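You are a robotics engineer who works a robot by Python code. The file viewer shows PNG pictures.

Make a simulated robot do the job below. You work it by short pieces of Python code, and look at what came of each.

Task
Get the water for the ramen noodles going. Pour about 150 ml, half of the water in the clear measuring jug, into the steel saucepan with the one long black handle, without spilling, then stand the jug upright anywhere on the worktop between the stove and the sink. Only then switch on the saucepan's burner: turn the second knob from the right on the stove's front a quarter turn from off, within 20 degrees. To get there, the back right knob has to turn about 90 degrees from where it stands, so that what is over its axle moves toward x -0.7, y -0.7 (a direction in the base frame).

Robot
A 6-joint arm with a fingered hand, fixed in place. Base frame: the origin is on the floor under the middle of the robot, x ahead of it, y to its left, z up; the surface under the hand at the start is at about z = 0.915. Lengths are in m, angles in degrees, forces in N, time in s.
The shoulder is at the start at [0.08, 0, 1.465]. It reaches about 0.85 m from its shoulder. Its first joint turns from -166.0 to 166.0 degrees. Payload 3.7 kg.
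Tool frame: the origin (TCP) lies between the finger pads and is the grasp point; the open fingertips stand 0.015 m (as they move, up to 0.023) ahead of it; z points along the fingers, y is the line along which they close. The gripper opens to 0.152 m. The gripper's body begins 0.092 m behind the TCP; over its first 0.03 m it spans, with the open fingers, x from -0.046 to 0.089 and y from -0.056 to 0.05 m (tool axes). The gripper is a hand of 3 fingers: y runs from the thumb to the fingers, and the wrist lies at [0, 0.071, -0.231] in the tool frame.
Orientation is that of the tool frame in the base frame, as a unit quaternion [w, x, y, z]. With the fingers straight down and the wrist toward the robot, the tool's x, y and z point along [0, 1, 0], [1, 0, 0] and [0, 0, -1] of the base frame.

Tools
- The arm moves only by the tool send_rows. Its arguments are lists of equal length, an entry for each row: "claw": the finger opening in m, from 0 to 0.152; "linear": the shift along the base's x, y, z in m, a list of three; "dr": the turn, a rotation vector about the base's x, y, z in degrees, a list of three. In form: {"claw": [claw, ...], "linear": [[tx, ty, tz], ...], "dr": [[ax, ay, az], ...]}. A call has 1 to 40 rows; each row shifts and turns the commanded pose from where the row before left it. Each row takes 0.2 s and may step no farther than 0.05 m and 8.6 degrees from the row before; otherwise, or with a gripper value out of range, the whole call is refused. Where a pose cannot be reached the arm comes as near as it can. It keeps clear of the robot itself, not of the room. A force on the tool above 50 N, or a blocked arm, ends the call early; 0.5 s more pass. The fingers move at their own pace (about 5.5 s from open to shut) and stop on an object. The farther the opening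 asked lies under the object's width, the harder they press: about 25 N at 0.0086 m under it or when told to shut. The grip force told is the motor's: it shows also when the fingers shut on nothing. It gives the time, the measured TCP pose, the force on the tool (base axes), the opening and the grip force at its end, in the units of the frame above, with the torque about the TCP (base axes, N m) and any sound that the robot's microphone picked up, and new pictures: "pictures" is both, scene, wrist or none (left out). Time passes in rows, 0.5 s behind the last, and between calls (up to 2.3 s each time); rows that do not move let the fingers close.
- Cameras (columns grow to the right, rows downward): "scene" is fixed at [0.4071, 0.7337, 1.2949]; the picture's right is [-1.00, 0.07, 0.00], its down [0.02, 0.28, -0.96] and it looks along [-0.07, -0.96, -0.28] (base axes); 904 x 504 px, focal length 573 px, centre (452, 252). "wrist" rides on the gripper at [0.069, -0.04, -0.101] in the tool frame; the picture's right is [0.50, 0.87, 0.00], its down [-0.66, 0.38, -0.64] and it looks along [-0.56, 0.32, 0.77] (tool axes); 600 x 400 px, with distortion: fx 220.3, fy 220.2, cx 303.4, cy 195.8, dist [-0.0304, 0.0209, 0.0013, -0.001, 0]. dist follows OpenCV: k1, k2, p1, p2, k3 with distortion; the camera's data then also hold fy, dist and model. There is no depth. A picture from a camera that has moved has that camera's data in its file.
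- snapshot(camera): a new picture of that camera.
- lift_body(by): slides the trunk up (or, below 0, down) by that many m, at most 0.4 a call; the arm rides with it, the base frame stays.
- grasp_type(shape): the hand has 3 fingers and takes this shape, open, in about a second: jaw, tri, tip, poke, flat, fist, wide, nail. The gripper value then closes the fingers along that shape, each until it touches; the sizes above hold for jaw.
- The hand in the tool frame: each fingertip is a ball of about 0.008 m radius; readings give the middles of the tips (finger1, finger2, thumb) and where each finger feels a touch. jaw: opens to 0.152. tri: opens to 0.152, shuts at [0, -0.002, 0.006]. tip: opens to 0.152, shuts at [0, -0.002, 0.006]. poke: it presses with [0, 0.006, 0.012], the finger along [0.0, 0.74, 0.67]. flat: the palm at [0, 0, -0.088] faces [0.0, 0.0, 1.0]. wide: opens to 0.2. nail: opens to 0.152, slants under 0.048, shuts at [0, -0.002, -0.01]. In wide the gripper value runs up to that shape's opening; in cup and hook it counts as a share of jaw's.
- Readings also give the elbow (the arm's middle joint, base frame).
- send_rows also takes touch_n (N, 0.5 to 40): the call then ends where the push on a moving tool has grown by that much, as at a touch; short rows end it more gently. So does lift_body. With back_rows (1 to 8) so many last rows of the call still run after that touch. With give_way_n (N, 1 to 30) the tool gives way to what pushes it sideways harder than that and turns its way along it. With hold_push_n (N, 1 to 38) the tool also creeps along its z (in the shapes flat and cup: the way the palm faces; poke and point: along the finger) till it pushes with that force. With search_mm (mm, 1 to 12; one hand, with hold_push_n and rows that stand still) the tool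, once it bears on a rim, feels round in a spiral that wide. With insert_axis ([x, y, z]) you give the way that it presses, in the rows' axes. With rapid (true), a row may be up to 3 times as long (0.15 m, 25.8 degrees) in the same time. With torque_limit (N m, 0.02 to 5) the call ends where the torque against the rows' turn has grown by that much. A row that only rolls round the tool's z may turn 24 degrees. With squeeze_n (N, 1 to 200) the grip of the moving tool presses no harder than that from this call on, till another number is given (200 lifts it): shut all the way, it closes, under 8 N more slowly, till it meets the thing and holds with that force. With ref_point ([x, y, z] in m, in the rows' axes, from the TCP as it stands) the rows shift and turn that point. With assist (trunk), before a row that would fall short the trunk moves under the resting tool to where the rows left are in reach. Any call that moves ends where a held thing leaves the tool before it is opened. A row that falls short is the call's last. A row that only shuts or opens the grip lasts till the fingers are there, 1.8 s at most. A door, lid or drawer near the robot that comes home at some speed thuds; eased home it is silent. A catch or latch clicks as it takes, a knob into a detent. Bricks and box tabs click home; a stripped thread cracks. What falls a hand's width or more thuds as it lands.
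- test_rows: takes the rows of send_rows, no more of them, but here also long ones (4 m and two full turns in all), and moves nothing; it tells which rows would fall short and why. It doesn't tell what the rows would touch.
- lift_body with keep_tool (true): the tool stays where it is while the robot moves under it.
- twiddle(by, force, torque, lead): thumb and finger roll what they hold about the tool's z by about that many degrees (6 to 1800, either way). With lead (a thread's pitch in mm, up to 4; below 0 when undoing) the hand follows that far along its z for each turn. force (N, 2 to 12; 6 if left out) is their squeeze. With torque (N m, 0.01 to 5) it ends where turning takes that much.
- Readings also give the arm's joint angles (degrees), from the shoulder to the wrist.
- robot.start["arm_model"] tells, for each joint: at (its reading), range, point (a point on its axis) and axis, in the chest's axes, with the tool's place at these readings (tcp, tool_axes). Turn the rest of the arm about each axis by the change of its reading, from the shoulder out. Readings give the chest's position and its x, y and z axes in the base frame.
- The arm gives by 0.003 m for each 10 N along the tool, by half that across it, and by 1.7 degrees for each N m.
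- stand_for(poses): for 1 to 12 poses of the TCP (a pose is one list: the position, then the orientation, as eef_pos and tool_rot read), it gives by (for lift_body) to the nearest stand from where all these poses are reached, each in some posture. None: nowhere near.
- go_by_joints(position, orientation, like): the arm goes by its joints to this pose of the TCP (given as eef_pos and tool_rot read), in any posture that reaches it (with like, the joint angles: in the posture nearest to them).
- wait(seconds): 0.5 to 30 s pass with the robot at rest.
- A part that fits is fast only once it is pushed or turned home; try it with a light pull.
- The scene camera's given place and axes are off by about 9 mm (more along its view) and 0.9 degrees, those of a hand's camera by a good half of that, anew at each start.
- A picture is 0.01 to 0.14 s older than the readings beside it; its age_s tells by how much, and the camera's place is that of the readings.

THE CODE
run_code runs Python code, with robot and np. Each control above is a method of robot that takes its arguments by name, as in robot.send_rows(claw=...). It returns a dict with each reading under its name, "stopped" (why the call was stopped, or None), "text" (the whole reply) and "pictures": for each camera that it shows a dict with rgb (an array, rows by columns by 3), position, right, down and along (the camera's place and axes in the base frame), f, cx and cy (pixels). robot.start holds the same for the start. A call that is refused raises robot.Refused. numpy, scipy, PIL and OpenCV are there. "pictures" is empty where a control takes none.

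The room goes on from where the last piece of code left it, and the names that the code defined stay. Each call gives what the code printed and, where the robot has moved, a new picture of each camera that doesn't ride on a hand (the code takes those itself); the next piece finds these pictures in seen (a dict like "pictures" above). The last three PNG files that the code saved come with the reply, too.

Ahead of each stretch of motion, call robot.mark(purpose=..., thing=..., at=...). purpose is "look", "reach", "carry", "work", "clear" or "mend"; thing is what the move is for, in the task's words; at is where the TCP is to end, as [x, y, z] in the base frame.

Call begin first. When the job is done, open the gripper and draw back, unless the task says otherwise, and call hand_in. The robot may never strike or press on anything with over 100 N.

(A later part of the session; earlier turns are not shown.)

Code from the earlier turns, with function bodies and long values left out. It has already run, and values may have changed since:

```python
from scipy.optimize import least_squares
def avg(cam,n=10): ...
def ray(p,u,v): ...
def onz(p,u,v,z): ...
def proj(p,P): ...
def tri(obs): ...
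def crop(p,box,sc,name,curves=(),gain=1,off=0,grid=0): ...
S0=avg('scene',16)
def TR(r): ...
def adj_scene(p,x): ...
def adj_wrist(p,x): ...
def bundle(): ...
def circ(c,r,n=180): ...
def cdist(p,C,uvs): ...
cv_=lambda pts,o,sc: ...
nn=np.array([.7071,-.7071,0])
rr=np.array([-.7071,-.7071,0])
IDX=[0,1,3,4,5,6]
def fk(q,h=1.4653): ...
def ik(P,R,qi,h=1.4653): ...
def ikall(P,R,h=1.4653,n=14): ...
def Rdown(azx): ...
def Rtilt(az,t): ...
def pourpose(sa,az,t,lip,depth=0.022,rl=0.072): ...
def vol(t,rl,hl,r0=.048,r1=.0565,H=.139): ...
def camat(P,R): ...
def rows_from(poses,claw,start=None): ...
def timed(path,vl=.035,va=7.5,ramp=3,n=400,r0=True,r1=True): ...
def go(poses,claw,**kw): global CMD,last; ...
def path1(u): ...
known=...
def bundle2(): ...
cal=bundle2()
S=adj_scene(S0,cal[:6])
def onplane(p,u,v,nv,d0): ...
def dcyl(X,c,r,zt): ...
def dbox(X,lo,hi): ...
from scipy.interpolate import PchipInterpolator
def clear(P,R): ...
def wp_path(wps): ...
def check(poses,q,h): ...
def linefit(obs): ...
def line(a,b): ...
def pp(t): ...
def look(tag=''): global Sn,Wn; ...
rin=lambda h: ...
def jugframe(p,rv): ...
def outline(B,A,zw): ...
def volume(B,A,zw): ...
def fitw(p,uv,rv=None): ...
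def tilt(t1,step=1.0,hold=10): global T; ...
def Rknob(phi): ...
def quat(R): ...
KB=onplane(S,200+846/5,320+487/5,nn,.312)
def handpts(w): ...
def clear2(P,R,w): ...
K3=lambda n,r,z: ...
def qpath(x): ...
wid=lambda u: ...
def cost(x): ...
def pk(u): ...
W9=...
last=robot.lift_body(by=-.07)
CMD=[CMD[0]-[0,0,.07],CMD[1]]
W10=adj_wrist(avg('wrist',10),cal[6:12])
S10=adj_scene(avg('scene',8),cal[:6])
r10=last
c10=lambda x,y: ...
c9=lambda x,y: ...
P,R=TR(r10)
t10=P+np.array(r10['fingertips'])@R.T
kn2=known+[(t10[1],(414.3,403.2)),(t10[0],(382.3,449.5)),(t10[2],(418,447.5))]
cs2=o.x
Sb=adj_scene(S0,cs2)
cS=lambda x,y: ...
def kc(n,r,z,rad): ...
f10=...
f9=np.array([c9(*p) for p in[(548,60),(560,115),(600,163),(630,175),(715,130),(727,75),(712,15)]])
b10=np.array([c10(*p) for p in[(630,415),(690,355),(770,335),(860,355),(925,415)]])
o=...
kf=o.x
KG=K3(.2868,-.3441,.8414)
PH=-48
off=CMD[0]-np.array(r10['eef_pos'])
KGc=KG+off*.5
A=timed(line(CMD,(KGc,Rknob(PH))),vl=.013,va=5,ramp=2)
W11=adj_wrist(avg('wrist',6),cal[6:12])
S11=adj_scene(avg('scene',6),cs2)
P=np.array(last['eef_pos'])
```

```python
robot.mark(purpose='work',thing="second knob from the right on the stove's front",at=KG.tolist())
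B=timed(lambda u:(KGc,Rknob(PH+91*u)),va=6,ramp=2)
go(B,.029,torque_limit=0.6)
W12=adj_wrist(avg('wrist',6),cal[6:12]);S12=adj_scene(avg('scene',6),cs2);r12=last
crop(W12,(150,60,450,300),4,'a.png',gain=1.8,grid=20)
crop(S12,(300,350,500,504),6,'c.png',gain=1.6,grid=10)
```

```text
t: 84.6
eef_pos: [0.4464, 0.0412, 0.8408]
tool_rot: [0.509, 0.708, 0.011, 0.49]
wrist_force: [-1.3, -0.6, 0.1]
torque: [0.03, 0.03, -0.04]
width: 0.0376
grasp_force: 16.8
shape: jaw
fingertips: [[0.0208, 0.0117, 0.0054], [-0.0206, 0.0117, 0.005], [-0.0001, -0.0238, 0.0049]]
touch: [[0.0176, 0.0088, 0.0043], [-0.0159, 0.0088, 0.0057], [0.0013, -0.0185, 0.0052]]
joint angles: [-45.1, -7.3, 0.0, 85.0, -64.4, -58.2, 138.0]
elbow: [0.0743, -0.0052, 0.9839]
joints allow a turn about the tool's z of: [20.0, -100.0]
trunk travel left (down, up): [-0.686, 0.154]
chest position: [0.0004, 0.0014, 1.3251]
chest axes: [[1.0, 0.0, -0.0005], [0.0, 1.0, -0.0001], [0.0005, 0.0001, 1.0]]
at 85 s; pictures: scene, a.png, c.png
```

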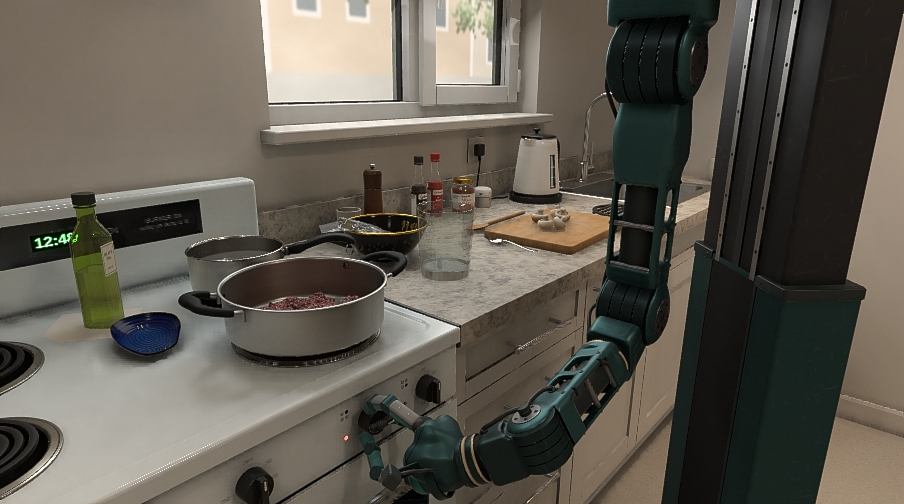

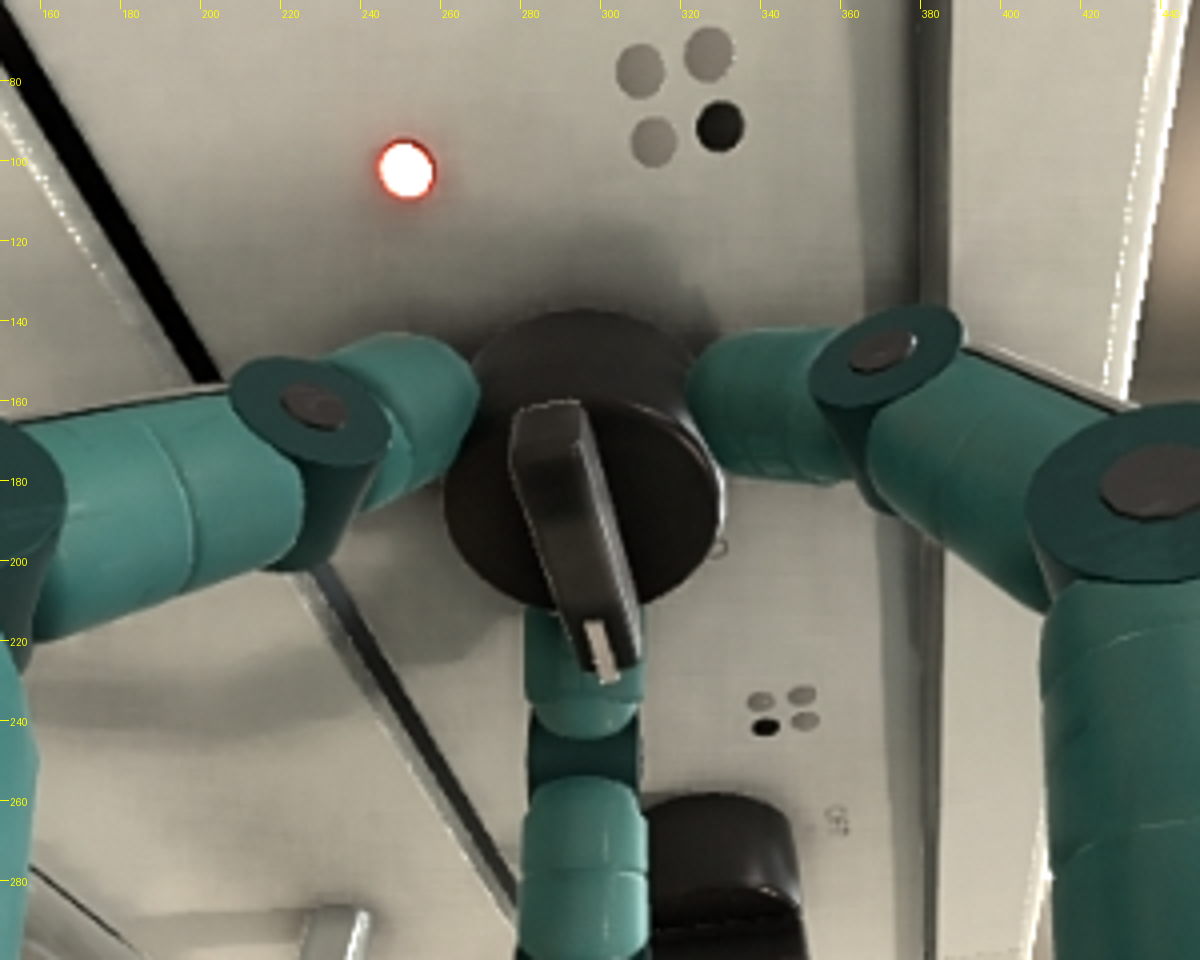

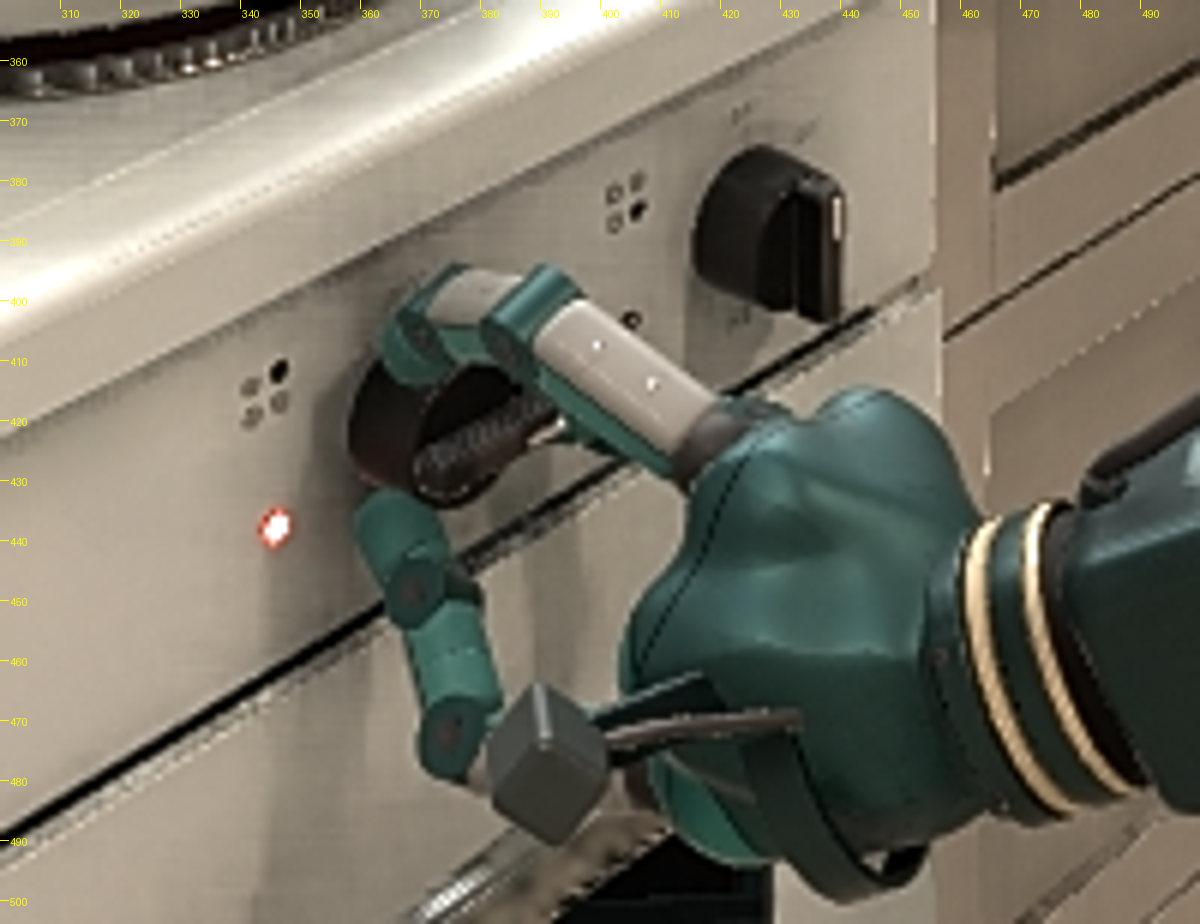

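```python
Pe=KGc-nn*.11-rr*.02+[0,0,.02]
fe=PchipInterpolator([0,.35,1],[KGc,KGc-nn*.04,Pe])
E=timed(lambda u:(fe(u),CMD[1]),vl=.02,ramp=2);cl=np.interp(np.arange(len(E)),[0,2,len(E)-1],[.058,.06,.085])
t_=robot.test_rows(**rows_from(E,cl))['text'];print(t_)
if t_.startswith('every row'):
    robot.mark(purpose='clear',thing="second knob from the right on the stove's front",at=Pe.tolist())
    go([tuple(CMD)]+E,np.r_[.058,cl])
    W13=adj_wrist(avg('wrist',8),cal[6:12]);S13=adj_scene(avg('scene',16),cal[:6])
    crop(W13,(190,50,390,220),6,'a.png',gain=1.8,grid=10)
    crop(S13,(0,150,640,400),2.5,'b.png',gain=1.2)
    crop(S13,(395,185,505,290),9,'c.png',gain=1.7,off=30,grid=10,curves=[(circ([.3225,-.373,.9214+x],rin(x),40),c) for x,c in[(.0194,'red'),(.0381,'blue')]])
```

```text
every row is in reach
fingertips at the last pose, as now bent (base frame): [[0.391, 0.134, 0.884], [0.369, 0.113, 0.855], [0.398, 0.141, 0.843]]
t: 87.7
eef_pos: [0.381, 0.1333, 0.8613]
tool_rot: [0.508, 0.708, 0.011, 0.491]
wrist_force: [0.7, 0.3, 0.7]
torque: [-0.05, 0.0, 0.01]
width: 0.0837
grasp_force: 0.0
shape: jaw
fingertips: [[0.0443, 0.0245, 0.0059], [-0.0441, 0.0243, 0.0054], [0.0006, -0.0503, 0.0054]]
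joint angles: [-68.2, -1.4, 0.0, 83.6, -62.7, -80.5, 144.5]
elbow: [0.0884, 0.0262, 0.9822]
joints allow a turn about the tool's z of: [20.0, -70.0]
trunk travel left (down, up): [-0.686, 0.154]
chest position: [-0.0002, 0.0013, 1.3236]
chest axes: [[1.0, 0.0, 0.0], [0.0, 1.0, -0.0001], [0.0, 0.0001, 1.0]]
at 88 s; pictures: scene, a.png, b.png, c.png
```

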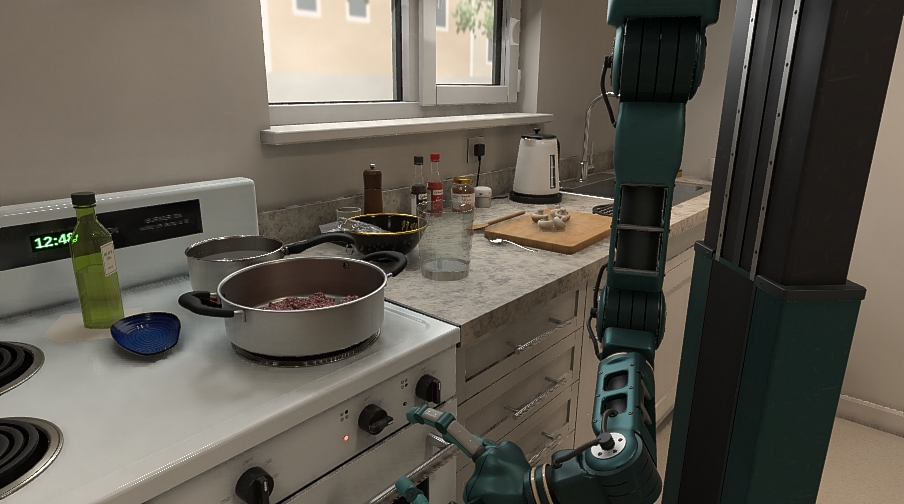

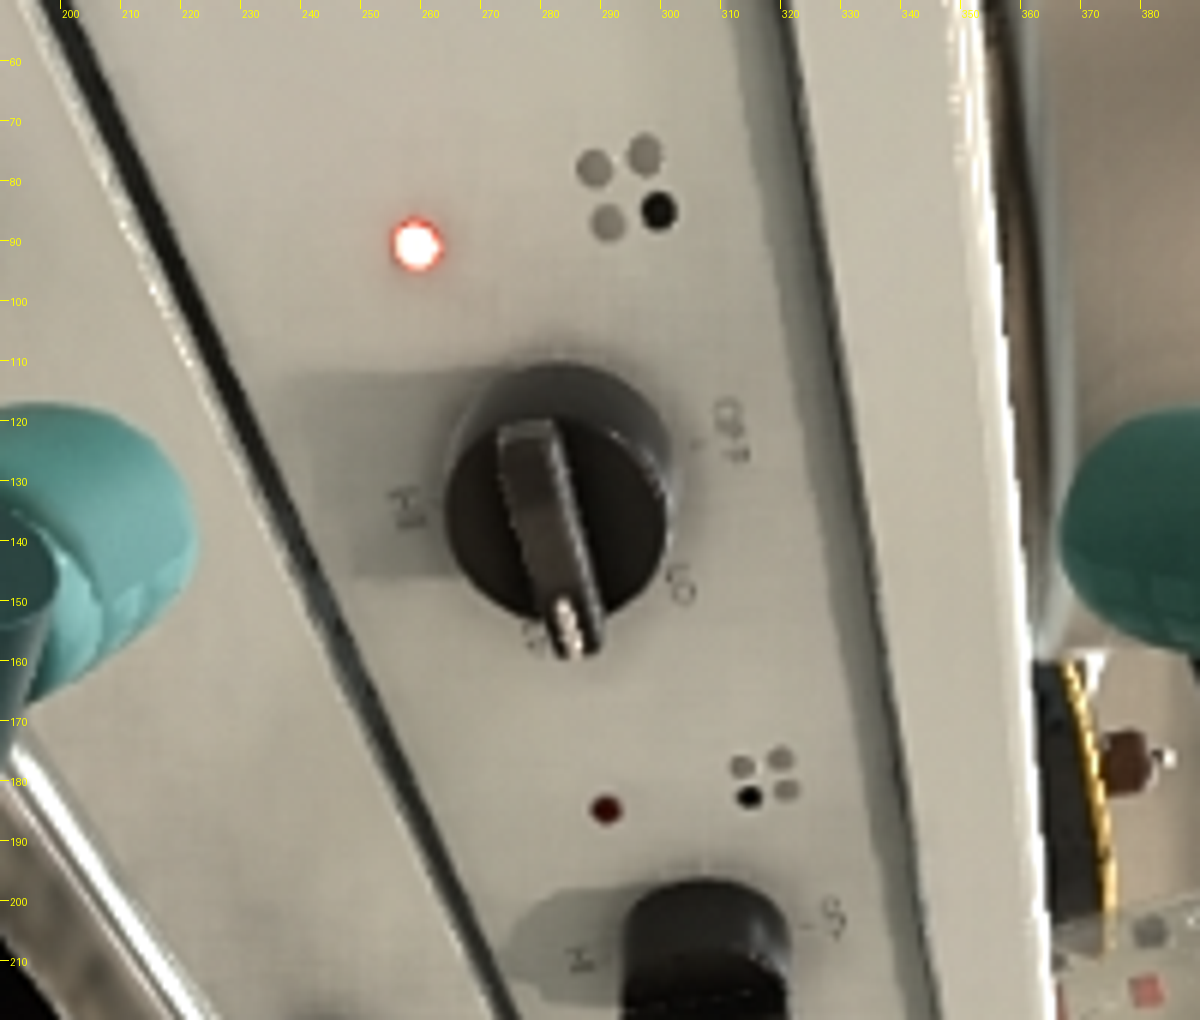

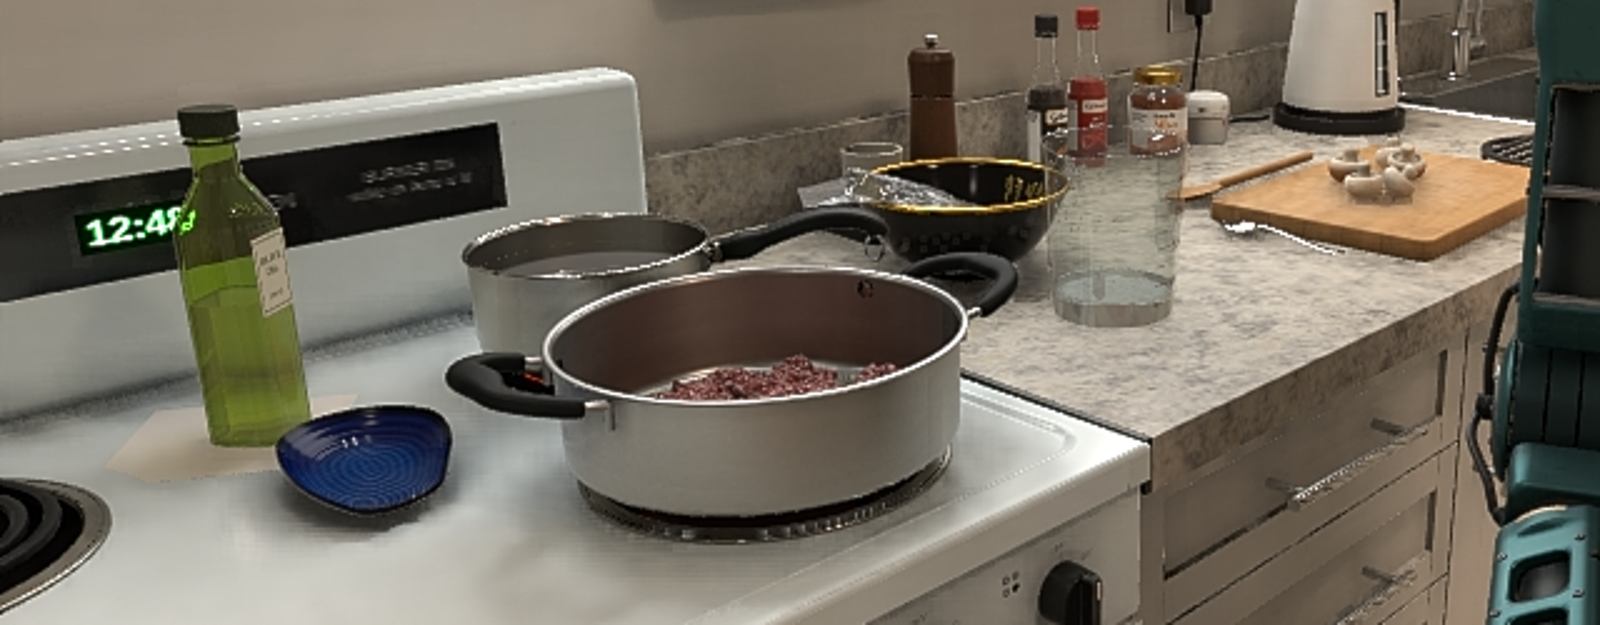

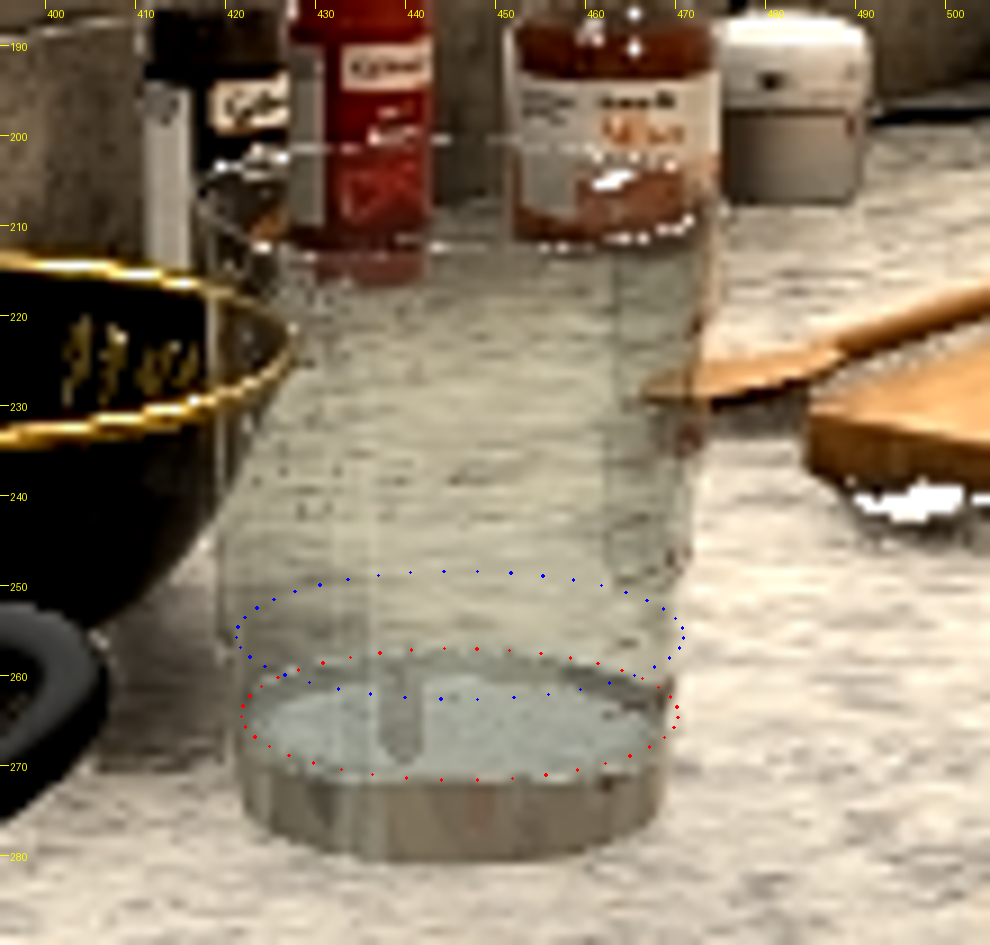

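Request:
hand_in()

```text
Handed in.
```

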